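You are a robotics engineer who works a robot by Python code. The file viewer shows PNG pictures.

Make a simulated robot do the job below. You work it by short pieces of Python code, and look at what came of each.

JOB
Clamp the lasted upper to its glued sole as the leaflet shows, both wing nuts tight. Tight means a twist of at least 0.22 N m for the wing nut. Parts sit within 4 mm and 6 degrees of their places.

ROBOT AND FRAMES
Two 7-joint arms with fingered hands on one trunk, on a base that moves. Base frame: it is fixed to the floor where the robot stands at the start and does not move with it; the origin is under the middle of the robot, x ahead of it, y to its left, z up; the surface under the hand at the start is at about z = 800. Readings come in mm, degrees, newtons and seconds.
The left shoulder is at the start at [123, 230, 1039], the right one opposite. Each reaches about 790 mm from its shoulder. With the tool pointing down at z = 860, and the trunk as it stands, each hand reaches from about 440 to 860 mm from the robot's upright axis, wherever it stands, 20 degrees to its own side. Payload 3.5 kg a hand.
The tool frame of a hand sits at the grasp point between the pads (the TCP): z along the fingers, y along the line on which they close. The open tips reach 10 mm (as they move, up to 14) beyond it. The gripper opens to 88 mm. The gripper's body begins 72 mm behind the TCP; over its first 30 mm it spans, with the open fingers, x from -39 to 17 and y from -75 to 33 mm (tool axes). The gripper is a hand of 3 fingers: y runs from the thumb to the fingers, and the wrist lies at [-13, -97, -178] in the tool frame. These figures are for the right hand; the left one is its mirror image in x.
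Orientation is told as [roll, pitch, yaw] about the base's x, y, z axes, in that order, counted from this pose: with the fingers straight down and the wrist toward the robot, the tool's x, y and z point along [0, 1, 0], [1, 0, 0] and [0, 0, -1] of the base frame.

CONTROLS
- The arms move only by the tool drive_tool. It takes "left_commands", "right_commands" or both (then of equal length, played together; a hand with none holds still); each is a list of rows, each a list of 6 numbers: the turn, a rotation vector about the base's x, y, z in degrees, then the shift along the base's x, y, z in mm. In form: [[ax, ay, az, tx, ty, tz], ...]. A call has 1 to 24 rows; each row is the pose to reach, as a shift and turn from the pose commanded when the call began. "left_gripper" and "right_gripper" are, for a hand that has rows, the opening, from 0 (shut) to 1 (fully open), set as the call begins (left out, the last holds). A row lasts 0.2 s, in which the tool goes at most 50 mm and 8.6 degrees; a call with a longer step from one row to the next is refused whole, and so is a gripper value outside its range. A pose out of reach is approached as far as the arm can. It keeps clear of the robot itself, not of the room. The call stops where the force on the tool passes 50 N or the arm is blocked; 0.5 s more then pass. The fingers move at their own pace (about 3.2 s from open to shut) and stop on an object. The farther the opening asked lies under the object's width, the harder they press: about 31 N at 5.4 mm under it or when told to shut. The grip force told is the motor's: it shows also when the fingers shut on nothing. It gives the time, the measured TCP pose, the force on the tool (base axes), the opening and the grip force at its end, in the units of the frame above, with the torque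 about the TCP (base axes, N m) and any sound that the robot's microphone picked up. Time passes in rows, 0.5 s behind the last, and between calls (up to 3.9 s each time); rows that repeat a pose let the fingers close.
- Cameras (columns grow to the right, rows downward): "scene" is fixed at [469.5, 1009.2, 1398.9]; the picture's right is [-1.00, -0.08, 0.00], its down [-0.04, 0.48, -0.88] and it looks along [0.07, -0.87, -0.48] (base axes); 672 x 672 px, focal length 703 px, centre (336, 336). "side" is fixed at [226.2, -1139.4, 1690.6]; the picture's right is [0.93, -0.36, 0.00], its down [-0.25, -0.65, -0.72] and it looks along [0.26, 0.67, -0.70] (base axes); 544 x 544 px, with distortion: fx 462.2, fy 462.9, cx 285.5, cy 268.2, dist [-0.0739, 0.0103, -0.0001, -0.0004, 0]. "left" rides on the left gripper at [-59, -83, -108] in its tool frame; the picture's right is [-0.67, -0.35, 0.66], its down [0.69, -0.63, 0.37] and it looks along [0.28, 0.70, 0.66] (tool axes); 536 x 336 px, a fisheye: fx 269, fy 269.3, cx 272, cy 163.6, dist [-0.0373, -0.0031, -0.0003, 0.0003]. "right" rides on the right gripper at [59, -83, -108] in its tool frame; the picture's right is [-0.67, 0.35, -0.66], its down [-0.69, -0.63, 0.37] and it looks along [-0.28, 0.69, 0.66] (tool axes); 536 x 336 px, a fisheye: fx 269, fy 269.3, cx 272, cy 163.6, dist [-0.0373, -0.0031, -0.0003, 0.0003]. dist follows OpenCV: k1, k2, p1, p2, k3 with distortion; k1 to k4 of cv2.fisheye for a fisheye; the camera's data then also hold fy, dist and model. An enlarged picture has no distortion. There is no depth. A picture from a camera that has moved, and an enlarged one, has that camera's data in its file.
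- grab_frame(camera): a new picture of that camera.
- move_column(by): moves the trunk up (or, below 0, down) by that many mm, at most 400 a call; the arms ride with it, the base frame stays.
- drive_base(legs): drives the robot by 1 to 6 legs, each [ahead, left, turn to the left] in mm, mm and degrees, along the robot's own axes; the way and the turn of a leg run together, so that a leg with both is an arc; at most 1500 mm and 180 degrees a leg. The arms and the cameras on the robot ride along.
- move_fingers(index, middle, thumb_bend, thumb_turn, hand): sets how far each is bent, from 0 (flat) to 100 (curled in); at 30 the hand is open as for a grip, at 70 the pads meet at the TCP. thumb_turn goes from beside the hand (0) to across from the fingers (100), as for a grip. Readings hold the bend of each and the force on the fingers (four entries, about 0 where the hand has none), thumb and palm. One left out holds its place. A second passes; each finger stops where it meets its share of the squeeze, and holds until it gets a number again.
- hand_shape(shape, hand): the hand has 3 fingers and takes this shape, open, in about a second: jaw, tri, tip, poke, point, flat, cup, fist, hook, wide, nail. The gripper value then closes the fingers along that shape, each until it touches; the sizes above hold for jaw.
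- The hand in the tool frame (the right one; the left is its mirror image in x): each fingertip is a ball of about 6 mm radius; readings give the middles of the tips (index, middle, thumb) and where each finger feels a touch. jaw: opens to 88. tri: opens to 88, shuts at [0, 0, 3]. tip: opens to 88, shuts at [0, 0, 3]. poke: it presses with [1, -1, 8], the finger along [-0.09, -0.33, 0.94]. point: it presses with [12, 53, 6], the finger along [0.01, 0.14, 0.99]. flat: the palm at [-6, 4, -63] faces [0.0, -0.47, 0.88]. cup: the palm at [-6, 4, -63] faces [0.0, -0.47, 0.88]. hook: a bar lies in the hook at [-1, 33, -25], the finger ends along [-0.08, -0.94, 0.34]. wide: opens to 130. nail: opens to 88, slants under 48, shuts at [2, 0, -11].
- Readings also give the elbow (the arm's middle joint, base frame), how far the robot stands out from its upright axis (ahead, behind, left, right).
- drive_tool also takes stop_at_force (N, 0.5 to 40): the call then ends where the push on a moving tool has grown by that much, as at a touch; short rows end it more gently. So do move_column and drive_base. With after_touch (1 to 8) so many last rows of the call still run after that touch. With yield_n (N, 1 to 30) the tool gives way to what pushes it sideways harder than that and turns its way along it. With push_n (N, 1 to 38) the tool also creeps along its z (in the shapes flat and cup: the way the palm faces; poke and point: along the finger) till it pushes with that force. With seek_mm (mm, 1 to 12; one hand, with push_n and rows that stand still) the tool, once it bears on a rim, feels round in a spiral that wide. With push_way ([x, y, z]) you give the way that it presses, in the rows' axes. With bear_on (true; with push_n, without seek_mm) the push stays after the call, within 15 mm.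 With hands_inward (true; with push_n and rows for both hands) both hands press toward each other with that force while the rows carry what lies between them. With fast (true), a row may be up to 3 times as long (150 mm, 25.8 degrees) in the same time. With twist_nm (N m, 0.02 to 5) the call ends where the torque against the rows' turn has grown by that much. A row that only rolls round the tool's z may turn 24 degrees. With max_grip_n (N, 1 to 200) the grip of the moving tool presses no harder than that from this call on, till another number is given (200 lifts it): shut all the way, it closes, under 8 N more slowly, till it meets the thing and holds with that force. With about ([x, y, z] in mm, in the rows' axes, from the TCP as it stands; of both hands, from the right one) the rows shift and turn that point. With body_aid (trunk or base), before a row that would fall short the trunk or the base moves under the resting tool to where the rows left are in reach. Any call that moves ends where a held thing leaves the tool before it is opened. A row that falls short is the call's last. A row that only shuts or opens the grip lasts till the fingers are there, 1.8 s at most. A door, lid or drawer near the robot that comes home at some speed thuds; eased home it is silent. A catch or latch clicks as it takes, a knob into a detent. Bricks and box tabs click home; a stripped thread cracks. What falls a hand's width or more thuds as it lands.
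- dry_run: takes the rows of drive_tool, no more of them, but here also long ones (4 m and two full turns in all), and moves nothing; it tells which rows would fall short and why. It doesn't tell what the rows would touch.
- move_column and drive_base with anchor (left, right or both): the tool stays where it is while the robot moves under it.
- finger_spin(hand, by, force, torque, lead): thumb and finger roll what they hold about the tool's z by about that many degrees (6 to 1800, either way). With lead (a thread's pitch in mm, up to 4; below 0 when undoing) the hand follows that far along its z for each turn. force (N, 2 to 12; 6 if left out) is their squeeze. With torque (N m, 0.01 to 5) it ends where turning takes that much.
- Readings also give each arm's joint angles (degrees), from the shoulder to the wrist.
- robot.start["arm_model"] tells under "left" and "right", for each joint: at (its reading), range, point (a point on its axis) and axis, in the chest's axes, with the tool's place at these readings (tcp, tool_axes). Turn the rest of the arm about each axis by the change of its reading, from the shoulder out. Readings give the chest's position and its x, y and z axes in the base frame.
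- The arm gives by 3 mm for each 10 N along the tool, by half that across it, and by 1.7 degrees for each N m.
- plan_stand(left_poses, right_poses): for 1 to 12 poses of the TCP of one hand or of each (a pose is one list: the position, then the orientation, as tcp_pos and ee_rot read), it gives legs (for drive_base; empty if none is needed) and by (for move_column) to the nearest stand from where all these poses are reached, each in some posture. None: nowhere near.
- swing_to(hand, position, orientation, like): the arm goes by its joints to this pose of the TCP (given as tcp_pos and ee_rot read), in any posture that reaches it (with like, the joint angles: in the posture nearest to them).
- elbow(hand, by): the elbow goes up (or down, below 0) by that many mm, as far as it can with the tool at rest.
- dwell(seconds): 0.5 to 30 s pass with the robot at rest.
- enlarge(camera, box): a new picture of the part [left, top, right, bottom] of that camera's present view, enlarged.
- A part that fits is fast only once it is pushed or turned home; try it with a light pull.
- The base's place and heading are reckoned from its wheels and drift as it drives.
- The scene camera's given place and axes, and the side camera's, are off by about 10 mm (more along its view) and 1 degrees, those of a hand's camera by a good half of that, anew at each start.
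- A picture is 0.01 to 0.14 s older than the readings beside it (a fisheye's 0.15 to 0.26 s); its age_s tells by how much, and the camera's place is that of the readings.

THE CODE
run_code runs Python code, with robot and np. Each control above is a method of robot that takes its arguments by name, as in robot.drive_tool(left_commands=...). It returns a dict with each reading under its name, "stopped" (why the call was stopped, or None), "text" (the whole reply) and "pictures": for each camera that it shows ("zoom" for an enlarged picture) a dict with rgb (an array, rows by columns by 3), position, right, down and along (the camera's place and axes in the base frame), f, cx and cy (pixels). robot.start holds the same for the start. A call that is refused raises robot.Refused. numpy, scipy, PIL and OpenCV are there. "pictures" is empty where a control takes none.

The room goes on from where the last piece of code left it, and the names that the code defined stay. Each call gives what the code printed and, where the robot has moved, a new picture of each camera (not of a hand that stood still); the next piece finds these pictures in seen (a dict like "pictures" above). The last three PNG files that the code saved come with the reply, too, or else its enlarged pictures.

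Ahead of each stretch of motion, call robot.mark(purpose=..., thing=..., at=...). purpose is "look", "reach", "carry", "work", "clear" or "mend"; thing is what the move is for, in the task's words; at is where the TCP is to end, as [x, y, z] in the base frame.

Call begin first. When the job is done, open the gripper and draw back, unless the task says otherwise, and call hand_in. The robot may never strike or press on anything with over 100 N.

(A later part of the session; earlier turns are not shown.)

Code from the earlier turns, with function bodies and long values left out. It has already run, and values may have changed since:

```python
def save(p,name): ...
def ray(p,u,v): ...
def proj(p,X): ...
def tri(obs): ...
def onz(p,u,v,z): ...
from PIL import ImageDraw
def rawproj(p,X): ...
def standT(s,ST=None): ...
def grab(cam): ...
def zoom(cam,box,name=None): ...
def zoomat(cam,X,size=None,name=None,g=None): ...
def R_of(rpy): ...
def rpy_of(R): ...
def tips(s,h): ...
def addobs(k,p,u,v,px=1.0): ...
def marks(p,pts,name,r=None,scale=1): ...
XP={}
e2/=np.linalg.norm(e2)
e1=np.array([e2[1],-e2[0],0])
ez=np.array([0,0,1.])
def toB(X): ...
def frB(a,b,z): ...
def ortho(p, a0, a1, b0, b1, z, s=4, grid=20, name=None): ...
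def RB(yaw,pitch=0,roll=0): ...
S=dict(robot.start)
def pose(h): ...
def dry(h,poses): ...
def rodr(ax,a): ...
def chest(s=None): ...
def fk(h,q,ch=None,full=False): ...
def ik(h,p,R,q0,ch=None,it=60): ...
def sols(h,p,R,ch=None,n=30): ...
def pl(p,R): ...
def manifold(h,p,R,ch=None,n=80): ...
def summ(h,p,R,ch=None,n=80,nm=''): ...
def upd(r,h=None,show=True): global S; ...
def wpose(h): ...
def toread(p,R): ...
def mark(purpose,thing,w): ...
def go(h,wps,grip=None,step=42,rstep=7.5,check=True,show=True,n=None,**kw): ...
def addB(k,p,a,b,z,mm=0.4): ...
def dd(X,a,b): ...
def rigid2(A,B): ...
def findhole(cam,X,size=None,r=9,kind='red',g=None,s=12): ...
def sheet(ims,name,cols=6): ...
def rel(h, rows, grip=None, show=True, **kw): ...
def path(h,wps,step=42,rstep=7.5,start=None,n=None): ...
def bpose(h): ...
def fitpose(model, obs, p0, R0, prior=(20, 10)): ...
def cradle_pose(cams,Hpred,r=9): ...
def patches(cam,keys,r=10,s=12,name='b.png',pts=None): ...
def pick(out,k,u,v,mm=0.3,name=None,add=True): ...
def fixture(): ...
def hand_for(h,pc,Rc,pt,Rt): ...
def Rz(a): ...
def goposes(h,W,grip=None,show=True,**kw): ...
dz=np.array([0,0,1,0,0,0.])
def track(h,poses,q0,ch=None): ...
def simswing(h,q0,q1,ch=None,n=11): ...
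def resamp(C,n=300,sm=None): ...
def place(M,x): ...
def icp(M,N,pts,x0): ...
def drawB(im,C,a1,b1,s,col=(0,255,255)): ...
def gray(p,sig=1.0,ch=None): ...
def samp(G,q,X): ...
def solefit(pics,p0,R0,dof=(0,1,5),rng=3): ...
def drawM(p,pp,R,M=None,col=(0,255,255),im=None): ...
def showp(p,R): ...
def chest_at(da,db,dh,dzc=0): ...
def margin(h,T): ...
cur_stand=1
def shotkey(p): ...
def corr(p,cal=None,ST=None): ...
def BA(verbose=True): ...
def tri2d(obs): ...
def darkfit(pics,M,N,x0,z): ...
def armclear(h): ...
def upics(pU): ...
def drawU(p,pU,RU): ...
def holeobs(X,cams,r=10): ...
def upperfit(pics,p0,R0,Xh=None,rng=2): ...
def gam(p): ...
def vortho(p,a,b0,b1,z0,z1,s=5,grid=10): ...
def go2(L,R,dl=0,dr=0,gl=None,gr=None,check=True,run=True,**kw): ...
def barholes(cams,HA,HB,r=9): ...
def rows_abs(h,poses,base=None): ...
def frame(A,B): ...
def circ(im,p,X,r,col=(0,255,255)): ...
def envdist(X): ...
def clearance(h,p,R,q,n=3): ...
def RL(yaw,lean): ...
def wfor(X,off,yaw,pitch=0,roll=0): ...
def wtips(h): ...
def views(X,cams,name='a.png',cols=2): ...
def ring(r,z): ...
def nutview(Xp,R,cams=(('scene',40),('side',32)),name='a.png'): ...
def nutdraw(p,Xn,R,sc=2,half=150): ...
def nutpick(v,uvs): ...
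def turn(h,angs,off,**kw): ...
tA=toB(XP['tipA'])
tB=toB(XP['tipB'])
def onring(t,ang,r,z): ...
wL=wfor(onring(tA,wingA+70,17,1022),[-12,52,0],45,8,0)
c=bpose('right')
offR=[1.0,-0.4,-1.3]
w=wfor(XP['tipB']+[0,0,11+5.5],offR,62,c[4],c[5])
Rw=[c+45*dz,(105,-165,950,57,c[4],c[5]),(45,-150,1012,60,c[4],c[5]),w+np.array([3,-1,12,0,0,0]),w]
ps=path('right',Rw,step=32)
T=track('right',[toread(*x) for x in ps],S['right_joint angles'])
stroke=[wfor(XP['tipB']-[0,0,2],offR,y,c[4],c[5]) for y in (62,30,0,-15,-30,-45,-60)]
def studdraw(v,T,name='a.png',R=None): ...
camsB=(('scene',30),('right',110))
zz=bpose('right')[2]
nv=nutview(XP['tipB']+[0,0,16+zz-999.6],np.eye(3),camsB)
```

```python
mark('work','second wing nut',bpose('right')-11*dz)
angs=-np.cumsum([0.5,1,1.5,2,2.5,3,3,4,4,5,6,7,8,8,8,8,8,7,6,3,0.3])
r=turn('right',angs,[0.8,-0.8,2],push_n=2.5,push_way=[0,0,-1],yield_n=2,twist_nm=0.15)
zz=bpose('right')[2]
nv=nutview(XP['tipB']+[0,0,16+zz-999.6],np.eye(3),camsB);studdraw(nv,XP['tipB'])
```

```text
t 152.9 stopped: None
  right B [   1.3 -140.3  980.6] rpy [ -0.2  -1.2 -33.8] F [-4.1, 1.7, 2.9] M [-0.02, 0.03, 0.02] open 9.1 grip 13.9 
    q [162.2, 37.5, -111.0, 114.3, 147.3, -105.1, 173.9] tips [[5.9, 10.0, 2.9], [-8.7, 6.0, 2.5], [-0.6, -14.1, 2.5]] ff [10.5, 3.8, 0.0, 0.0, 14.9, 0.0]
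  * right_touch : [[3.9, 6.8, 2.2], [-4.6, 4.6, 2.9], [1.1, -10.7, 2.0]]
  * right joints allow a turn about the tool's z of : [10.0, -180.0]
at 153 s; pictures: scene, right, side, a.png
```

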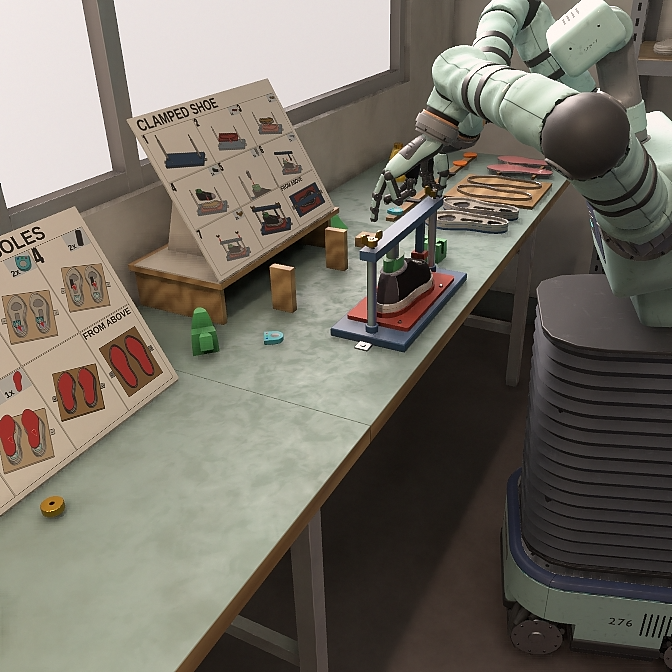

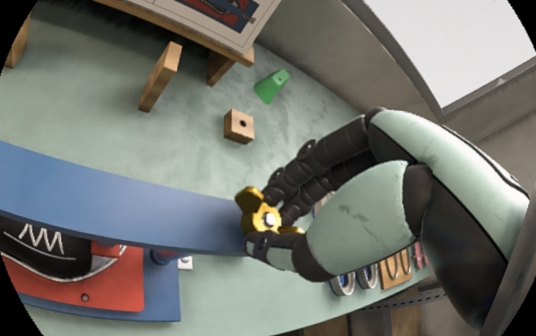

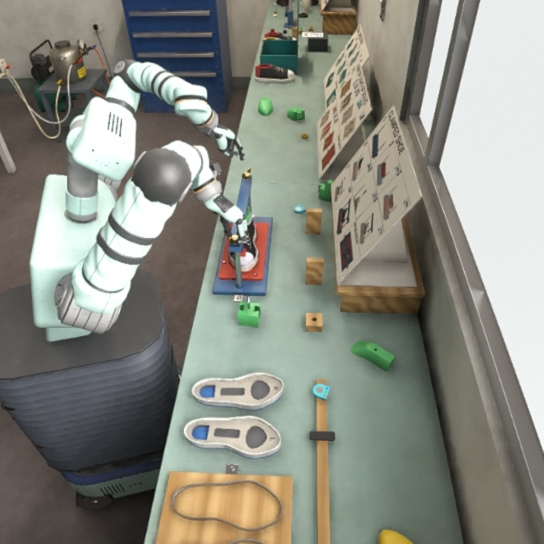

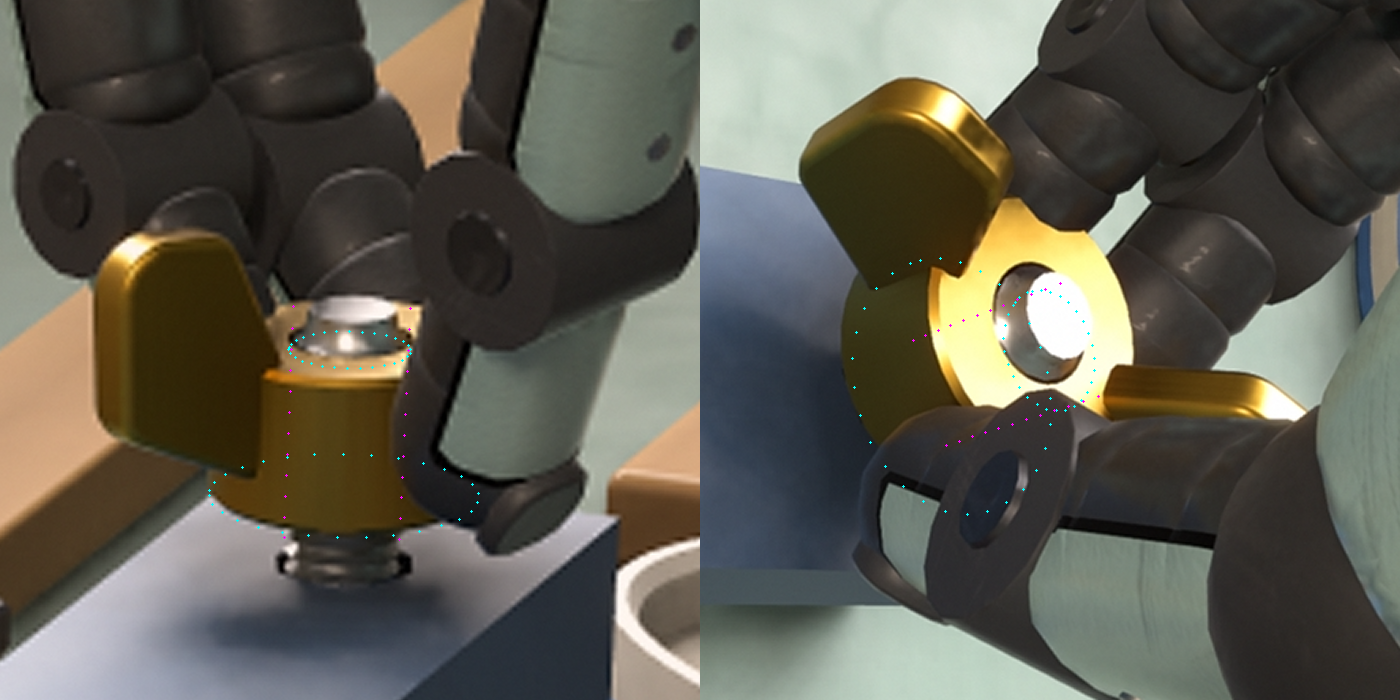

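```python
c=bpose('right');wingB=56
wR=wfor(onring(tB,wingB+70,17,1020),[10.8,55,-0.5],-10,8,0);print(wR)
Rw=[c+28*dz,wR]
ring_=[wfor(onring(tB,a,19,985),[10.8,55,-0.5],-10,8,0) for a in range(120,-260,-60)]
r=dry('right',[toread(*x) for x in path('right',Rw,step=20)]+[toread(frB(*x[:3]),RB(*x[3:])) for x in ring_]);assert 'every row' in r['text']
mark('clear','second wing nut',wR)
rel('right',[[0,0,0,0.6]],grip=0.42,show=False,max_grip_n=200);print(S['right_opening'],S['right_finger forces'])
go('right',Rw,step=20)
mark('reach','second wing nut',wR-33*dz)
upd(robot.hand_shape(shape='point',hand='right'))
print(toB(wtips('left')[0]),toB(wtips('right')[0]))
ims=[]
for h,T_ in(('left',XP['tipA']),('right',XP['tipB'])):
    for cam,s in(('scene',56),('side',50),(h,120)): ims.append(marks(zoomat(cam,T_+[0,0,15],s),wtips(h)[:1],None,6).resize((540,540)))
sheet(ims,'a.png',3)
def topview(h,t,z,cam=None):
    p=zoomat(cam or h,frB(t[0],t[1],z),110 if cam is None else 40);return ortho(p,t[0]-28,t[0]+28.001,t[1]-28,t[1]+28.001,z,s=8,grid=0)
sheet([topview('left',tA,992.8),topview('right',tB,992.8)],'b.png')
```

```text
[ -64.2 -125.1 1027.2  -10.     8.     0. ]
every row is in reach
right fingertips at the last pose, as now bent (base frame): [[363.0, -269.0, 987.0], [352.0, -281.0, 987.0], [339.0, -263.0, 990.0]]
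37.0 [0.0, 0.1, 0.0, 0.0, 0.0, 0.0]
t 157.6 stopped: None
  right B [ -65.  -125.1 1027.3] rpy [  0.2   7.7 -10.4] F [-0.7, -0.1, 0.5] M [-0.03, 0.01, -0.03] open 37.0 grip 0.1 
    q [164.3, 45.6, -98.1, 119.1, 148.8, -101.1, 155.0] tips [[6.2, 23.7, 2.3], [-8.6, 23.6, 2.8], [0.1, -25.8, 2.6]] ff [0.0, 0.1, 0.0, 0.1, 0.0, 0.0]
  * right joints allow a turn about the tool's z of : [20.0, -10.0]
t 159.2 stopped: None
  left B [ -54.9  124.  1030.4] rpy [-0.1  8.2 44.9] F [0.9, -0.4, -1.5] M [0.02, 0.01, 0.03] open 0.0 grip 0.1 
    q [151.1, 86.1, -101.3, 125.5, -117.4, 111.5, -123.8] tips [[-11.8, 52.2, 0.0], [8.7, -5.7, -47.9], [-15.0, 25.9, -22.8]] ff [0.0, 0.1, 0.1, 0.1, 0.0, 0.0]
  right B [ -64.8 -125.  1027.2] rpy [  0.2   7.7 -10.4] F [0.5, -0.2, 0.4] M [0.0, 0.01, 0.01] open 0.1 grip 0.0 
    q [164.2, 45.6, -98.1, 119.1, 148.9, -101.1, 155.0] tips [[12.5, 54.2, -0.3], [-7.7, -5.9, -46.2], [16.4, 29.1, -23.4]] ff [0.0, 0.1, 0.0, 0.0, 0.1, 0.0]
[ -10.   152.2 1023. ] [  -9.7 -122.4 1020.3]
at 159 s; pictures: scene, right, side, a.png, b.png
```

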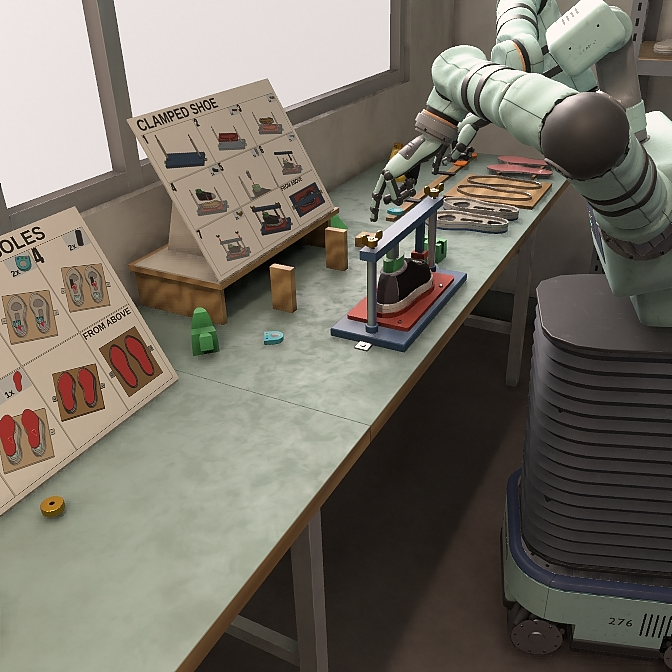

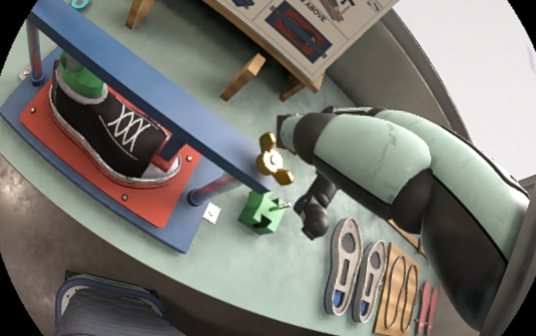

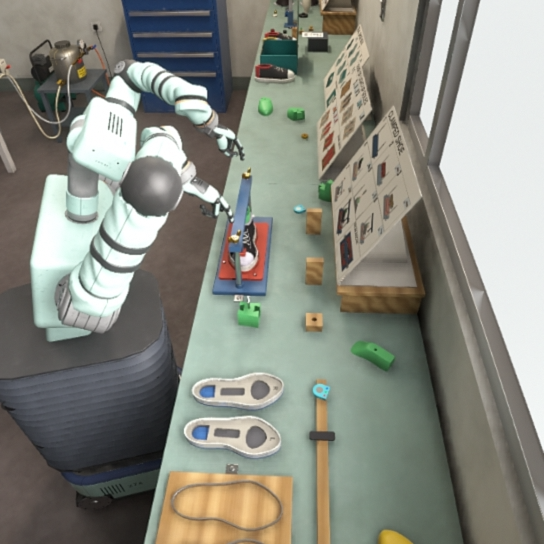

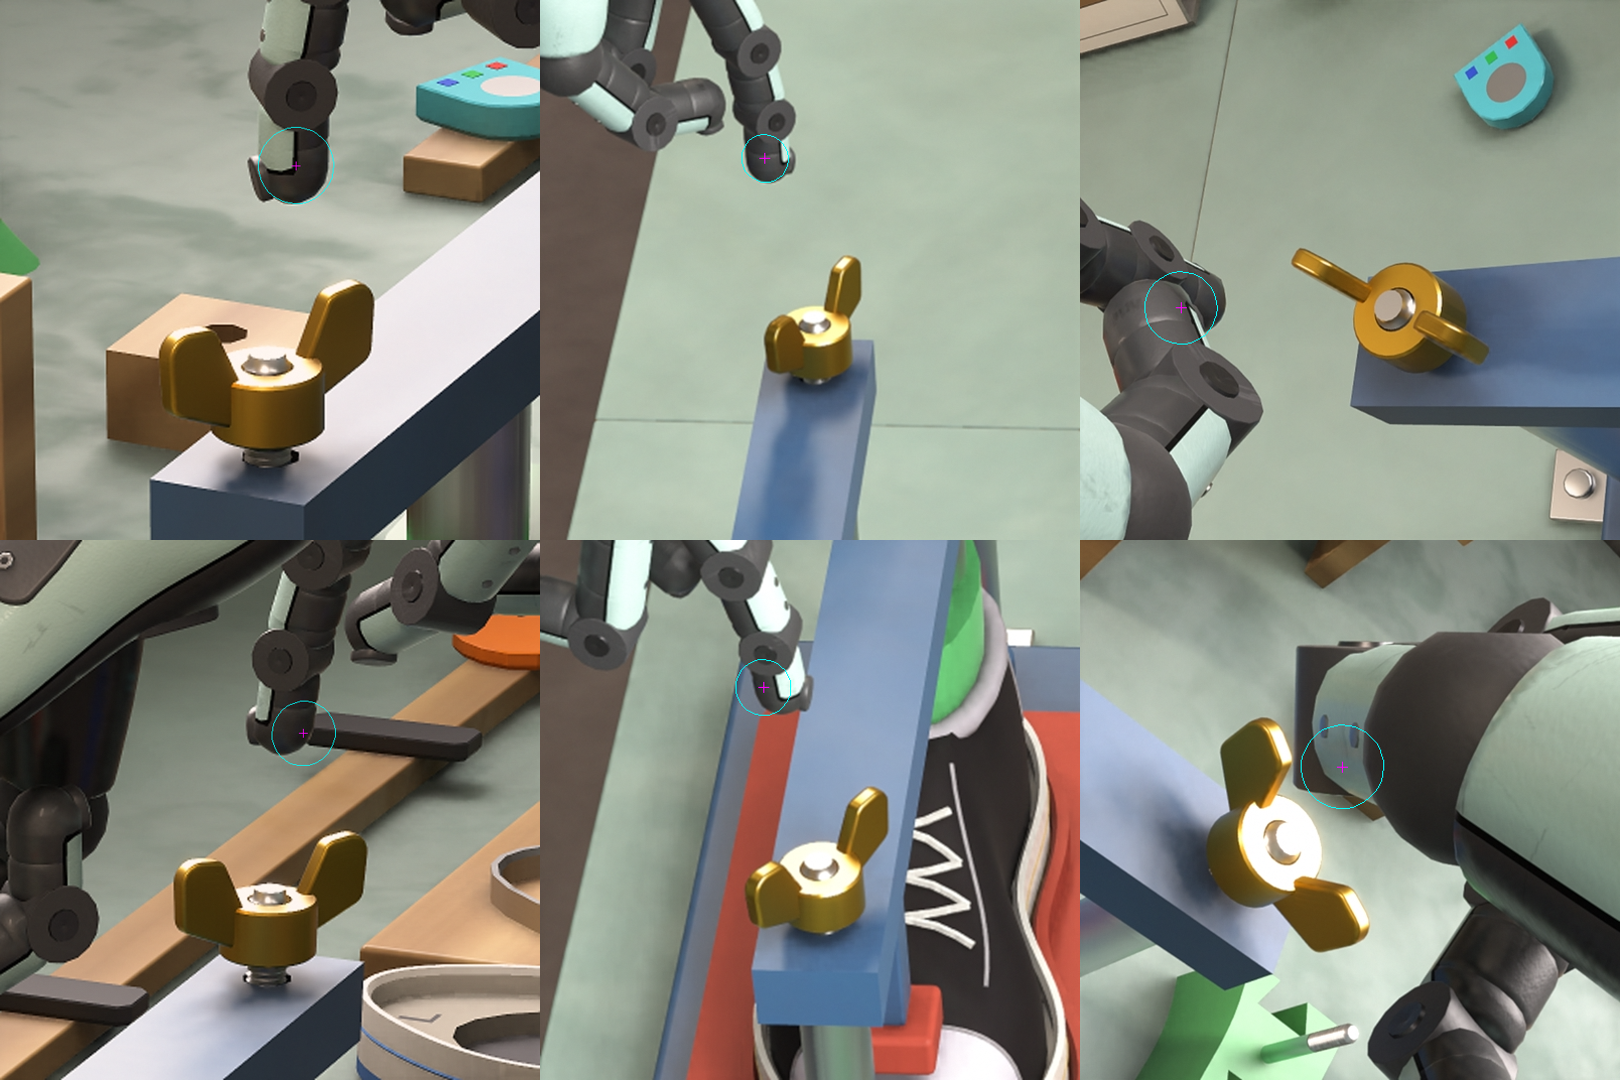

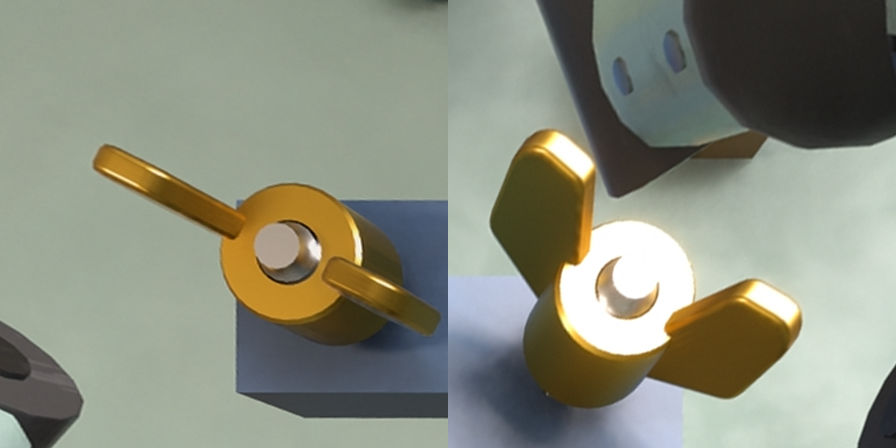

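```python
tipL=np.array([-9.6,152.2,1023.]);tipR=np.array([-7.7,-122.0,1021.3])
aL,aR=125.,120.   # start angles on the ring
def ringrows(t,tip,angs,zs,r=19.5): return [[0]+list(toB(onring(t,a,r,z))-tip) for a,z in zip(angs,zs)]
def rel2(L,R,**kw):
    Rs,_=standT(cur_stand);f=lambda rows:[[0.,0.,float(r[0])]+[float(x) for x in Rs.T@(r[1]*e1+r[2]*e2+r[3]*ez)] for r in rows]
    return upd(robot.drive_tool(left_commands=f(L),right_commands=f(R),**kw))
da=np.r_[0,0,0,5,22,22+30*np.arange(1,18),552,555];zs=np.r_[1013,999,988,985,985-da[4:]/360*1.25]
L=ringrows(tA,tipL,aL-da,zs);R=ringrows(tB,tipR,aR-da,zs);print(len(L))
mark('work','wing nuts',bpose('left')[:3]+L[-1][1:])
r=rel2(L,R)
aL-=da[-1];aR-=da[-1];tipL=tipL+L[-1][1:];tipR=tipR+R[-1][1:]
def nuts(zA,zB,name='a.png'):
    ims=[];out=[]
    for T_,z in((XP['tipA'],zA),(XP['tipB'],zB)):
        X=np.r_[T_[:2],z];ps=[zoomat('scene',X,45),zoomat('side',X,32)];ims+=[nutdraw(p,X,np.eye(3)) for p in ps];out.append((ps,X))
    sheet(ims,name,2);return out
nn=nuts(980.4,980.4)
```

```text
24
t 164.5 stopped: None
  left B [-35.7  89.6 989.8] rpy [-0.1  8.2 44.9] F [2.2, 0.2, 0.6] M [0.01, -0.06, -0.04] open 0.0 grip 0.0 
    q [145.4, 78.9, -100.2, 127.7, -118.2, 106.0, -111.8] tips [[-13.0, 54.3, -1.1], [8.7, -5.7, -47.9], [-15.0, 25.9, -22.8]] ff [1.9, 0.0, 0.1, 0.1, 0.0, 0.0]
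  right B [ -50.  -161.   988.5] rpy [  0.1   7.8 -10.3] F [1.1, -0.9, 0.7] M [-0.03, 0.01, 0.01] open 0.1 grip 0.1 
    q [160.0, 51.3, -99.6, 128.8, 141.1, -97.8, 157.5] tips [[9.7, 59.0, -3.0], [-8.1, -6.7, -48.3], [15.3, 26.0, -22.2]] ff [1.6, 0.0, 0.1, 0.1, 0.0, 0.0]
  * left_touch : [[-11.4, 49.0, -6.2], None, None]
  * right_touch : [[11.3, 52.2, -6.4], None, None]
  * left joints allow a turn about the tool's z of : [60.0, -280.0]
  * right joints allow a turn about the tool's z of : [30.0, -150.0]
at 165 s; pictures: scene, right, left, side, a.png
```

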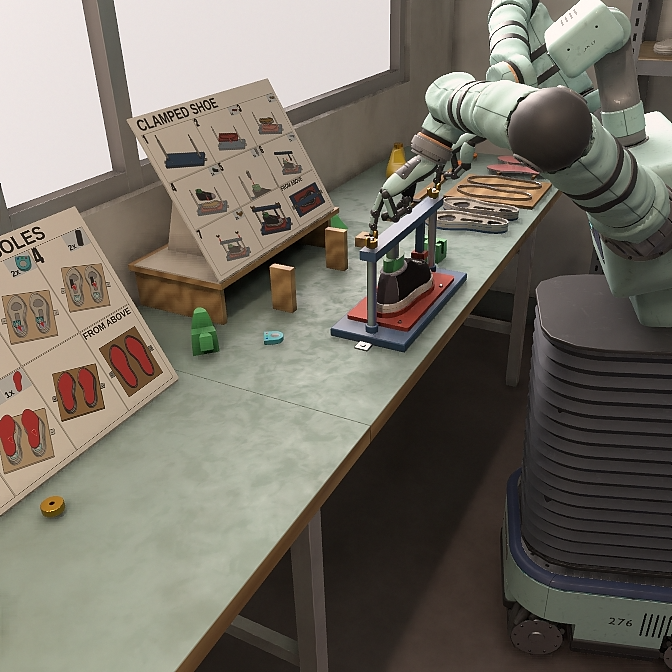

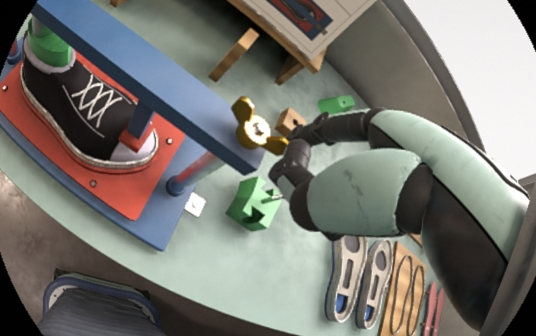

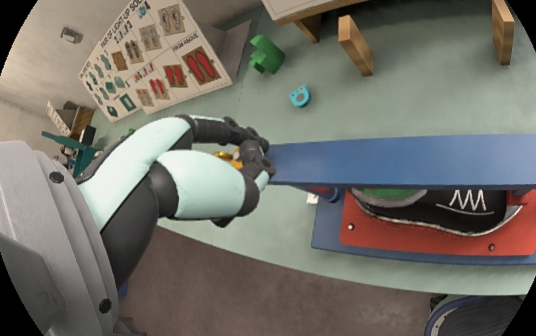

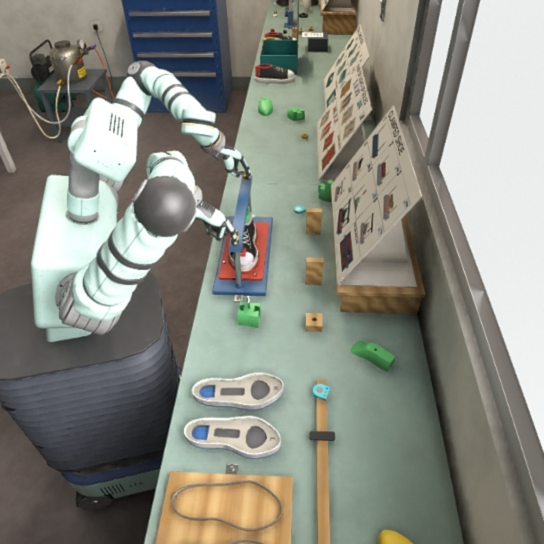

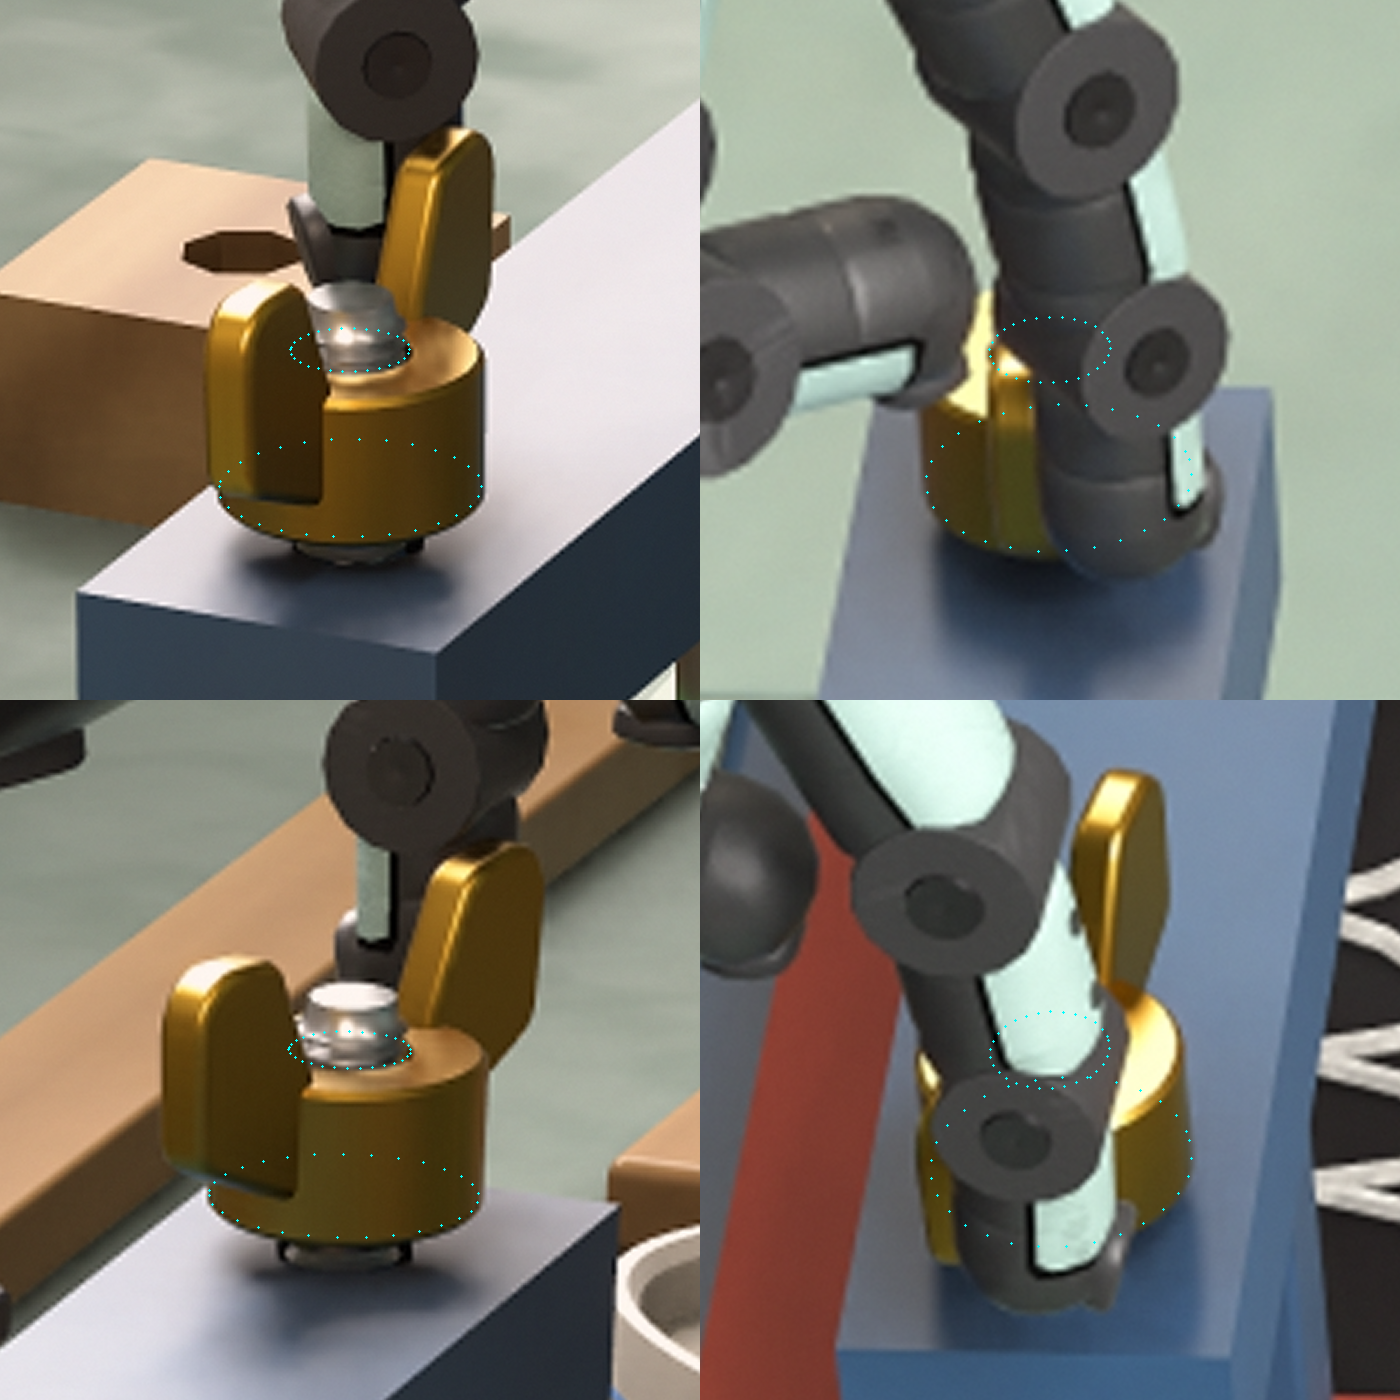

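```python
da=np.r_[14,14+31*np.arange(1,22),688,691]
L=ringrows(tA,tipL,aL-da,tipL[2]-da/360*1.25);R=ringrows(tB,tipR,aR-da,tipR[2]-da/360*1.25)
r=rel2(L,R);assert not r['stopped']
aL-=da[-1];aR-=da[-1];tipL=tipL+L[-1][1:];tipR=tipR+R[-1][1:];print(aL%360,aR%360,tipL,tipR)
nn=nuts(977.9,977.9)
```

```text
t 170.7 stopped: None
  left B [-28.   96.4 987.2] rpy [-0.1  8.3 45. ] F [1.3, 1.6, -0.6] M [-0.03, -0.03, 0.05] open 0.0 grip 0.1 
    q [144.5, 78.8, -100.6, 126.3, -118.8, 105.2, -112.6] tips [[-13.2, 56.6, -2.4], [8.7, -5.7, -47.9], [-15.0, 25.9, -22.8]] ff [1.6, 0.0, 0.0, 0.1, 0.1, 0.1]
  right B [ -40.5 -155.6  986.1] rpy [ -0.    7.7 -10.1] F [1.4, 0.8, -0.1] M [-0.03, -0.03, 0.09] open 0.1 grip 0.0 
    q [159.2, 50.7, -100.6, 127.4, 139.6, -97.1, 156.1] tips [[12.8, 56.8, -1.9], [-8.1, -6.7, -48.3], [15.3, 26.0, -22.2]] ff [1.8, 0.1, 0.1, 0.0, 0.0, 0.0]
  * left_touch : [[-12.2, 51.0, -6.2], None, None]
  * right_touch : [[10.6, 51.2, -7.8], None, None]
  * left joints allow a turn about the tool's z of : [60.0, -280.0]
  * right joints allow a turn about the tool's z of : [30.0, -150.0]
319.0 314.0 [ 16.6 125.1 980.7] [  14.9 -151.8  980.7]
at 171 s; pictures: scene, right, left, side, a.png
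```

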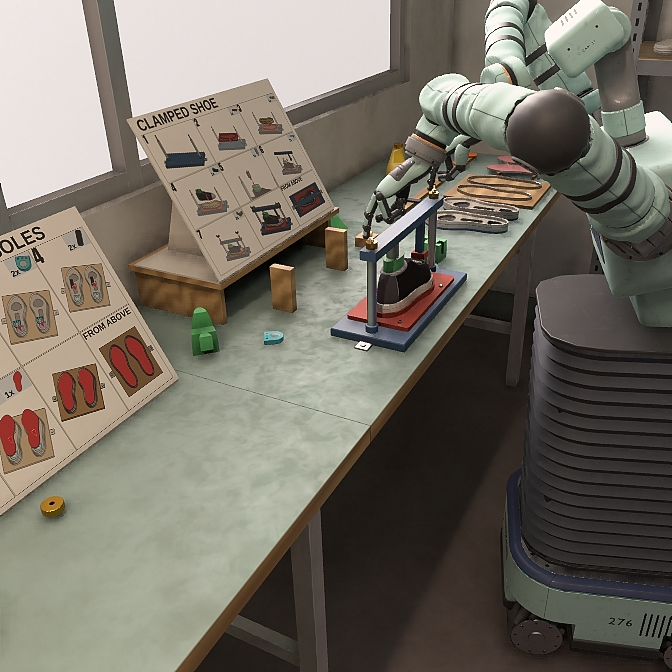

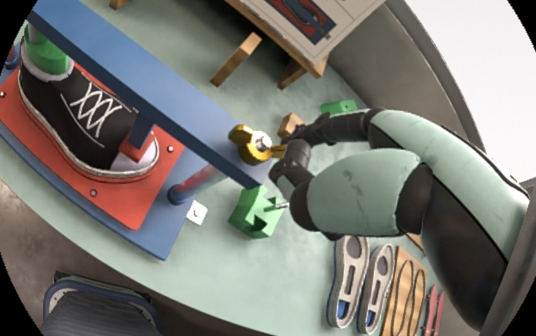

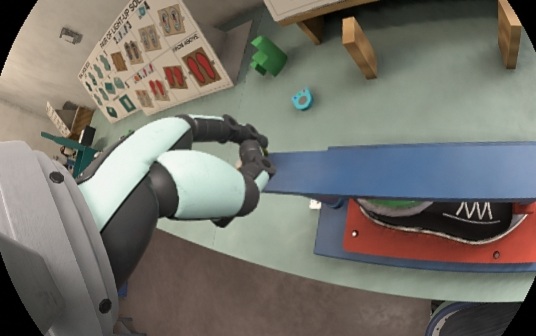

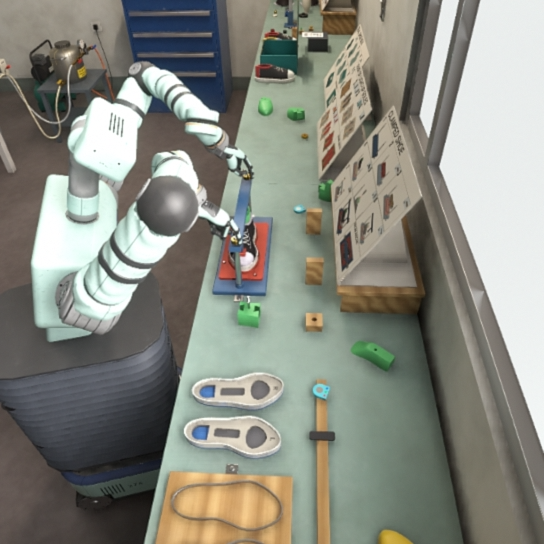

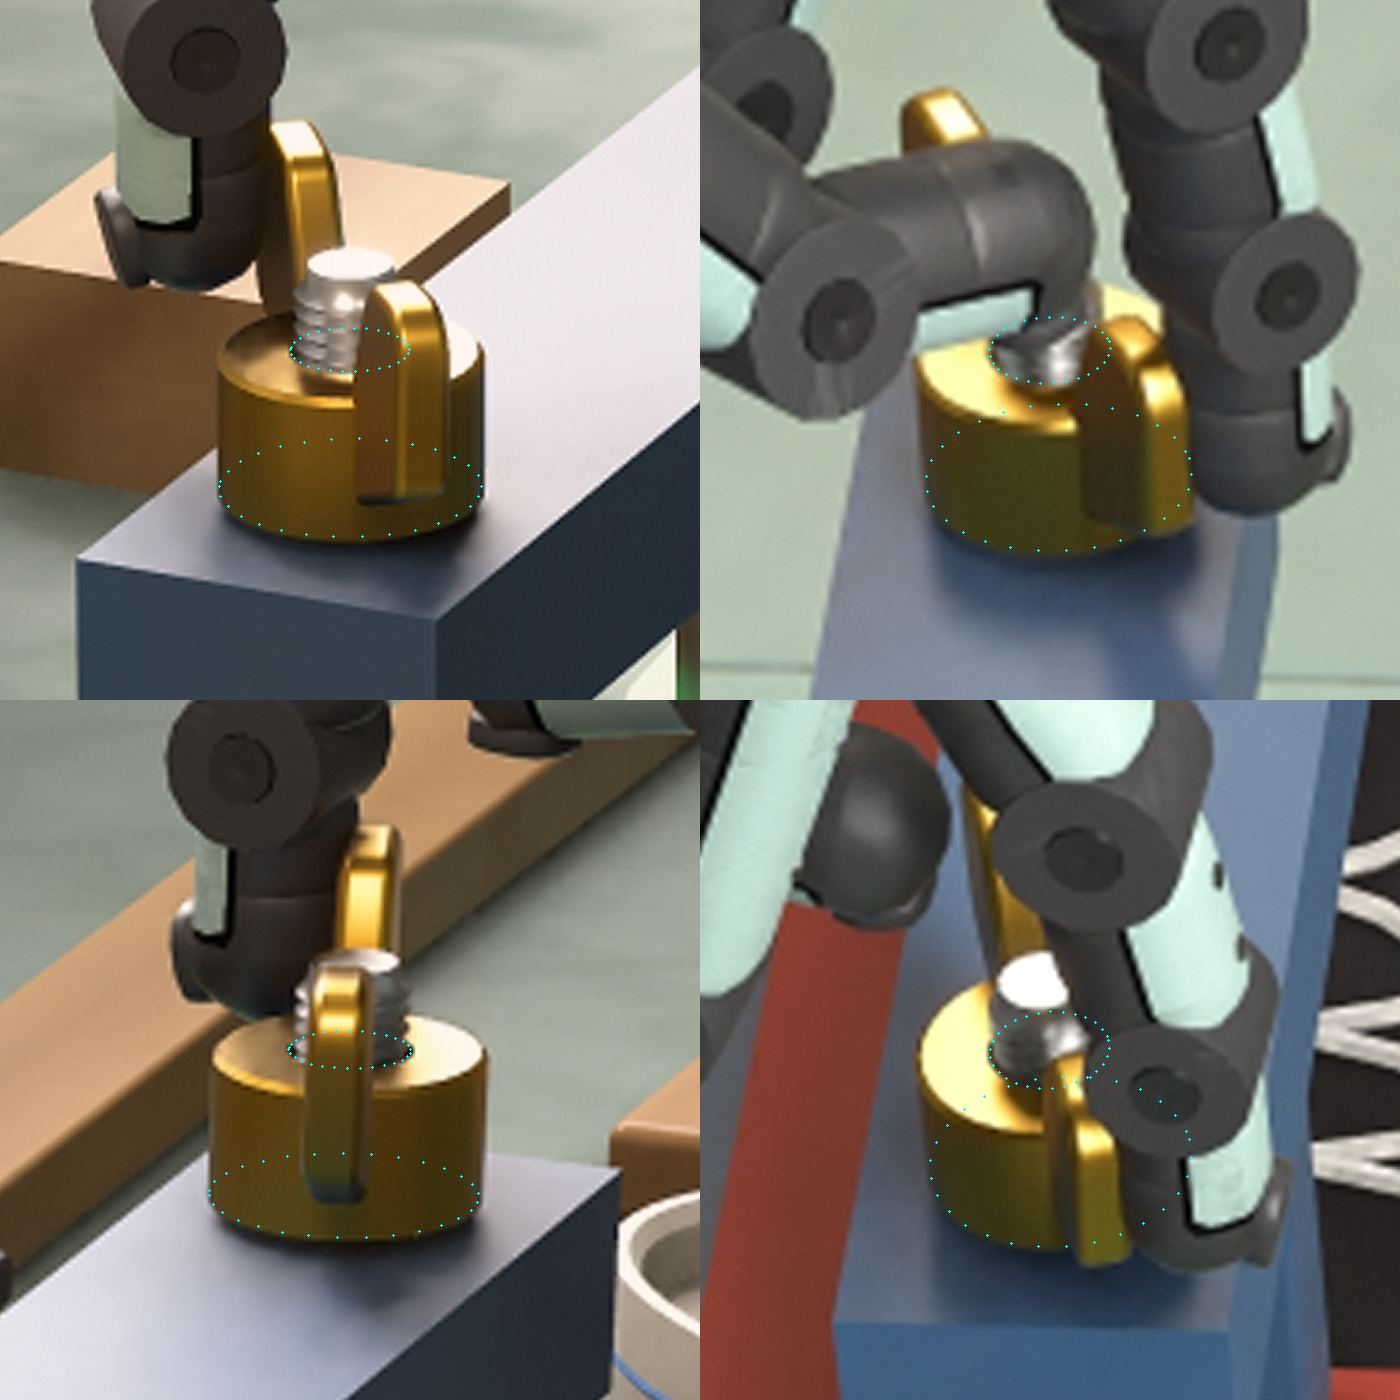

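```python
print(bpose('left'),bpose('right'),tipL,aL,tipR,aR)
nuts(977.8,977.9)
```

```text
[-28.   96.4 987.2  45.    8.3  -0.1] [ -40.5 -155.6  986.1  -10.1    7.7   -0. ] [ 16.6 125.1 980.7] -1121.0 [  14.9 -151.8  980.7] -1126.0
at 171 s; pictures: a.png
```

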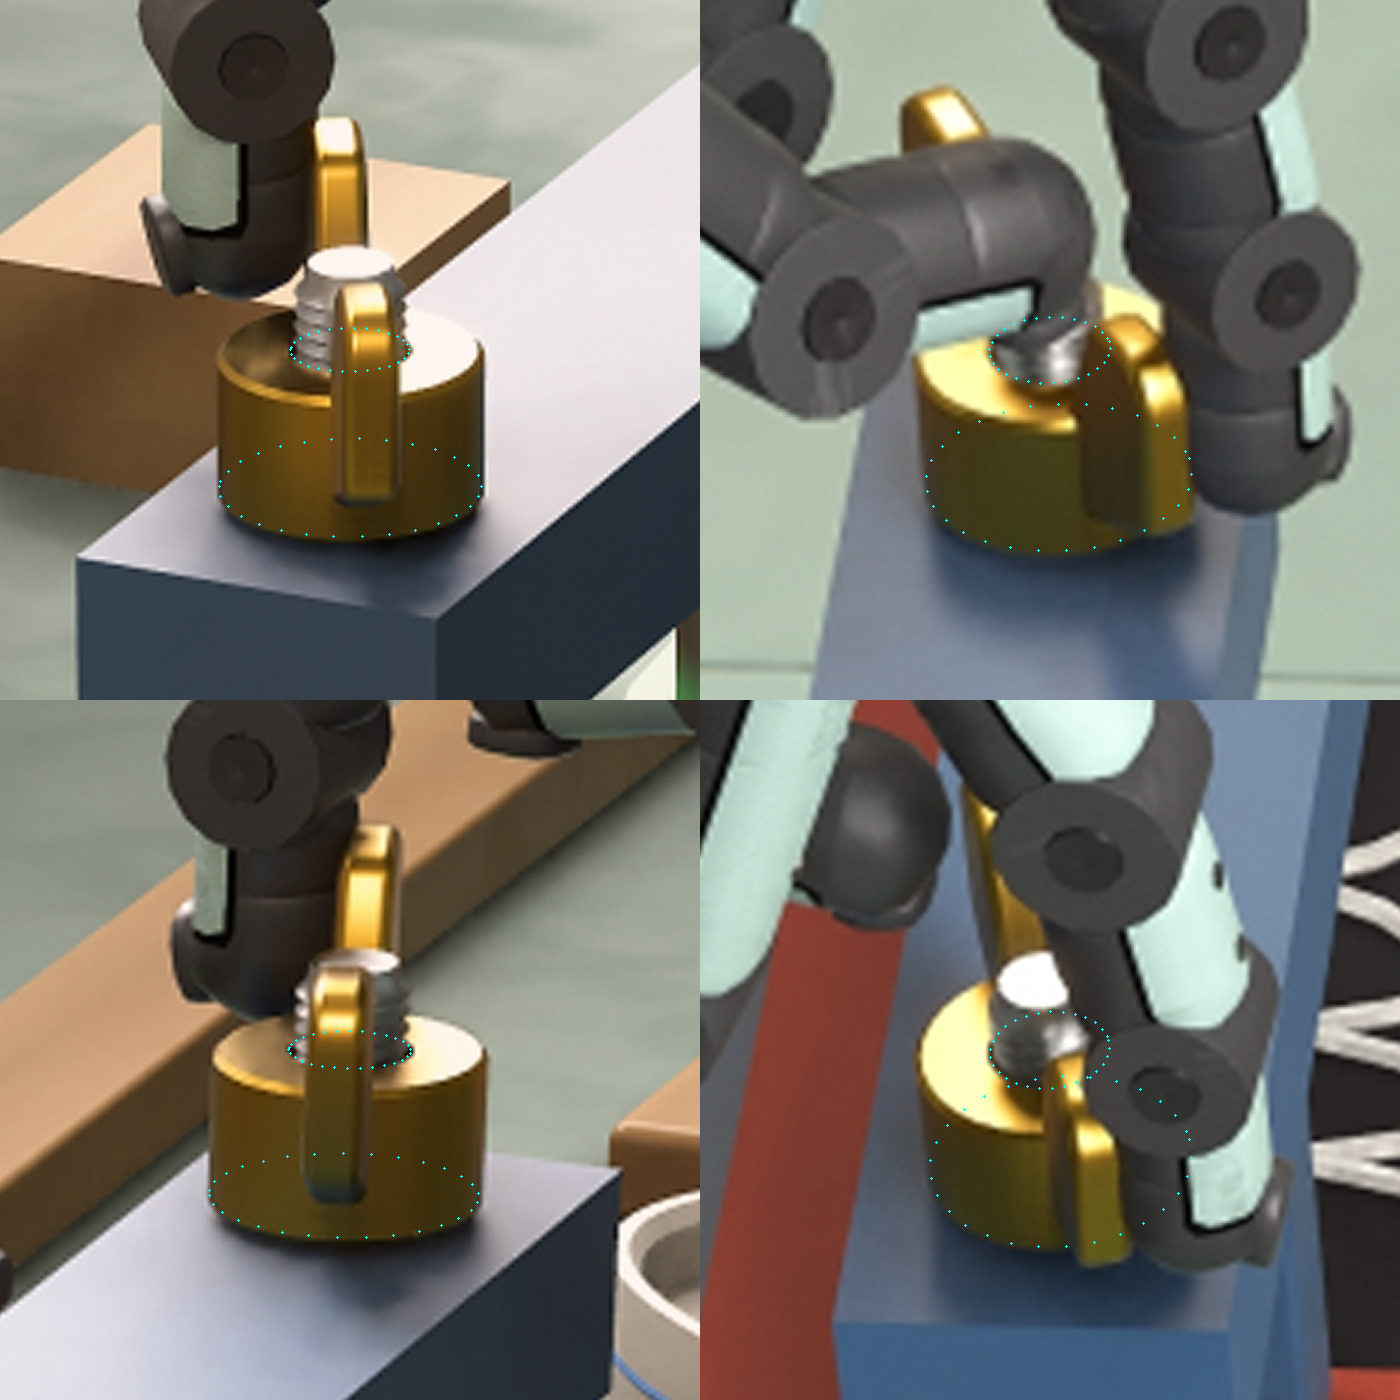

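```python
n=11
daL=np.linspace(0,165,n+1)[1:];daR=np.linspace(0,275,n+1)[1:]
L=ringrows(tA,tipL,aL-daL,tipL[2]-daL/360*1.25);R=ringrows(tB,tipR,aR-daR,tipR[2]-daR/360*1.25)
b0L,b0R=bpose('left'),bpose('right')
mark('work','wing nuts',b0R[:3]+R[-1][1:])
r=rel2(L,R,stop_at_force=4.5)
print(bpose('left')[:3]-b0L[:3],L[-1],bpose('right')[:3]-b0R[:3],R[-1])
if not r['stopped']:
    aL-=daL[-1];tipL=tipL+L[-1][1:];aR-=daR[-1];tipR=tipR+R[-1][1:]
print(aL%360,aR%360,[toB(wtips(h)[0]) for h in('left','right')],tipL,tipR)
nuts(977.2,976.9)
```

```text
t 175.6 stopped: stopped in row 11 (right hand): the force on the tool changed by as much as was asked; the commanded pose now lies on the row's line, as far along as the tool got
  left B [-61.3 109.1 987.4] rpy [-0.1  8.5 44.4] F [-0.9, -1.9, -0.6] M [-0.03, 0.05, -0.08] open 80.5 grip 0.0 
    q [145.6, 85.8, -100.5, 132.6, -119.1, 106.7, -114.6] tips [[-11.5, 52.1, 0.1], [8.7, -5.7, -47.9], [-15.0, 25.9, -22.8]] ff [2.4, 0.0, 0.2, 0.0, 0.1, 0.0]
  right B [ -50.4 -122.8  985. ] rpy [ -0.    7.8 -10.1] F [-3.4, 3.0, -0.4] M [0.02, 0.06, 0.04] open 0.1 grip 0.1 
    q [158.4, 43.9, -99.5, 121.8, 140.3, -96.8, 157.2] tips [[12.3, 52.7, -0.9], [-8.1, -6.7, -48.3], [15.3, 26.0, -22.2]] ff [3.2, 0.0, 0.0, 0.0, 0.0, 0.0]
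  * left_touch : [[-7.8, 58.1, -3.3], None, None]
  * right_touch : [[10.2, 57.9, -2.6], None, None]
  * left joints allow a turn about the tool's z of : [50.0, -290.0]
  * right joints allow a turn about the tool's z of : [30.0, -160.0]
  * stopped in row 11 (right hand) : the force on the tool changed by as much as was asked; the commanded pose now lies on the row's line, as far along as the tool got
[-33.3  12.7   0.2] [0, np.float64(-32.24332071717781), np.float64(21.3413884277019), np.float64(-0.5729166666666288)] [-9.8 32.8 -1.1] [0, np.float64(1.608508024460484), np.float64(26.29887373207555), np.float64(-0.9548611111110858)]
319.0 314.0 [array([-16.5, 137. , 979.6]), array([   3.3, -119.8,  978.7])] [ 16.6 125.1 980.7] [  14.9 -151.8  980.7]
at 176 s; pictures: scene, right, left, side, a.png
```

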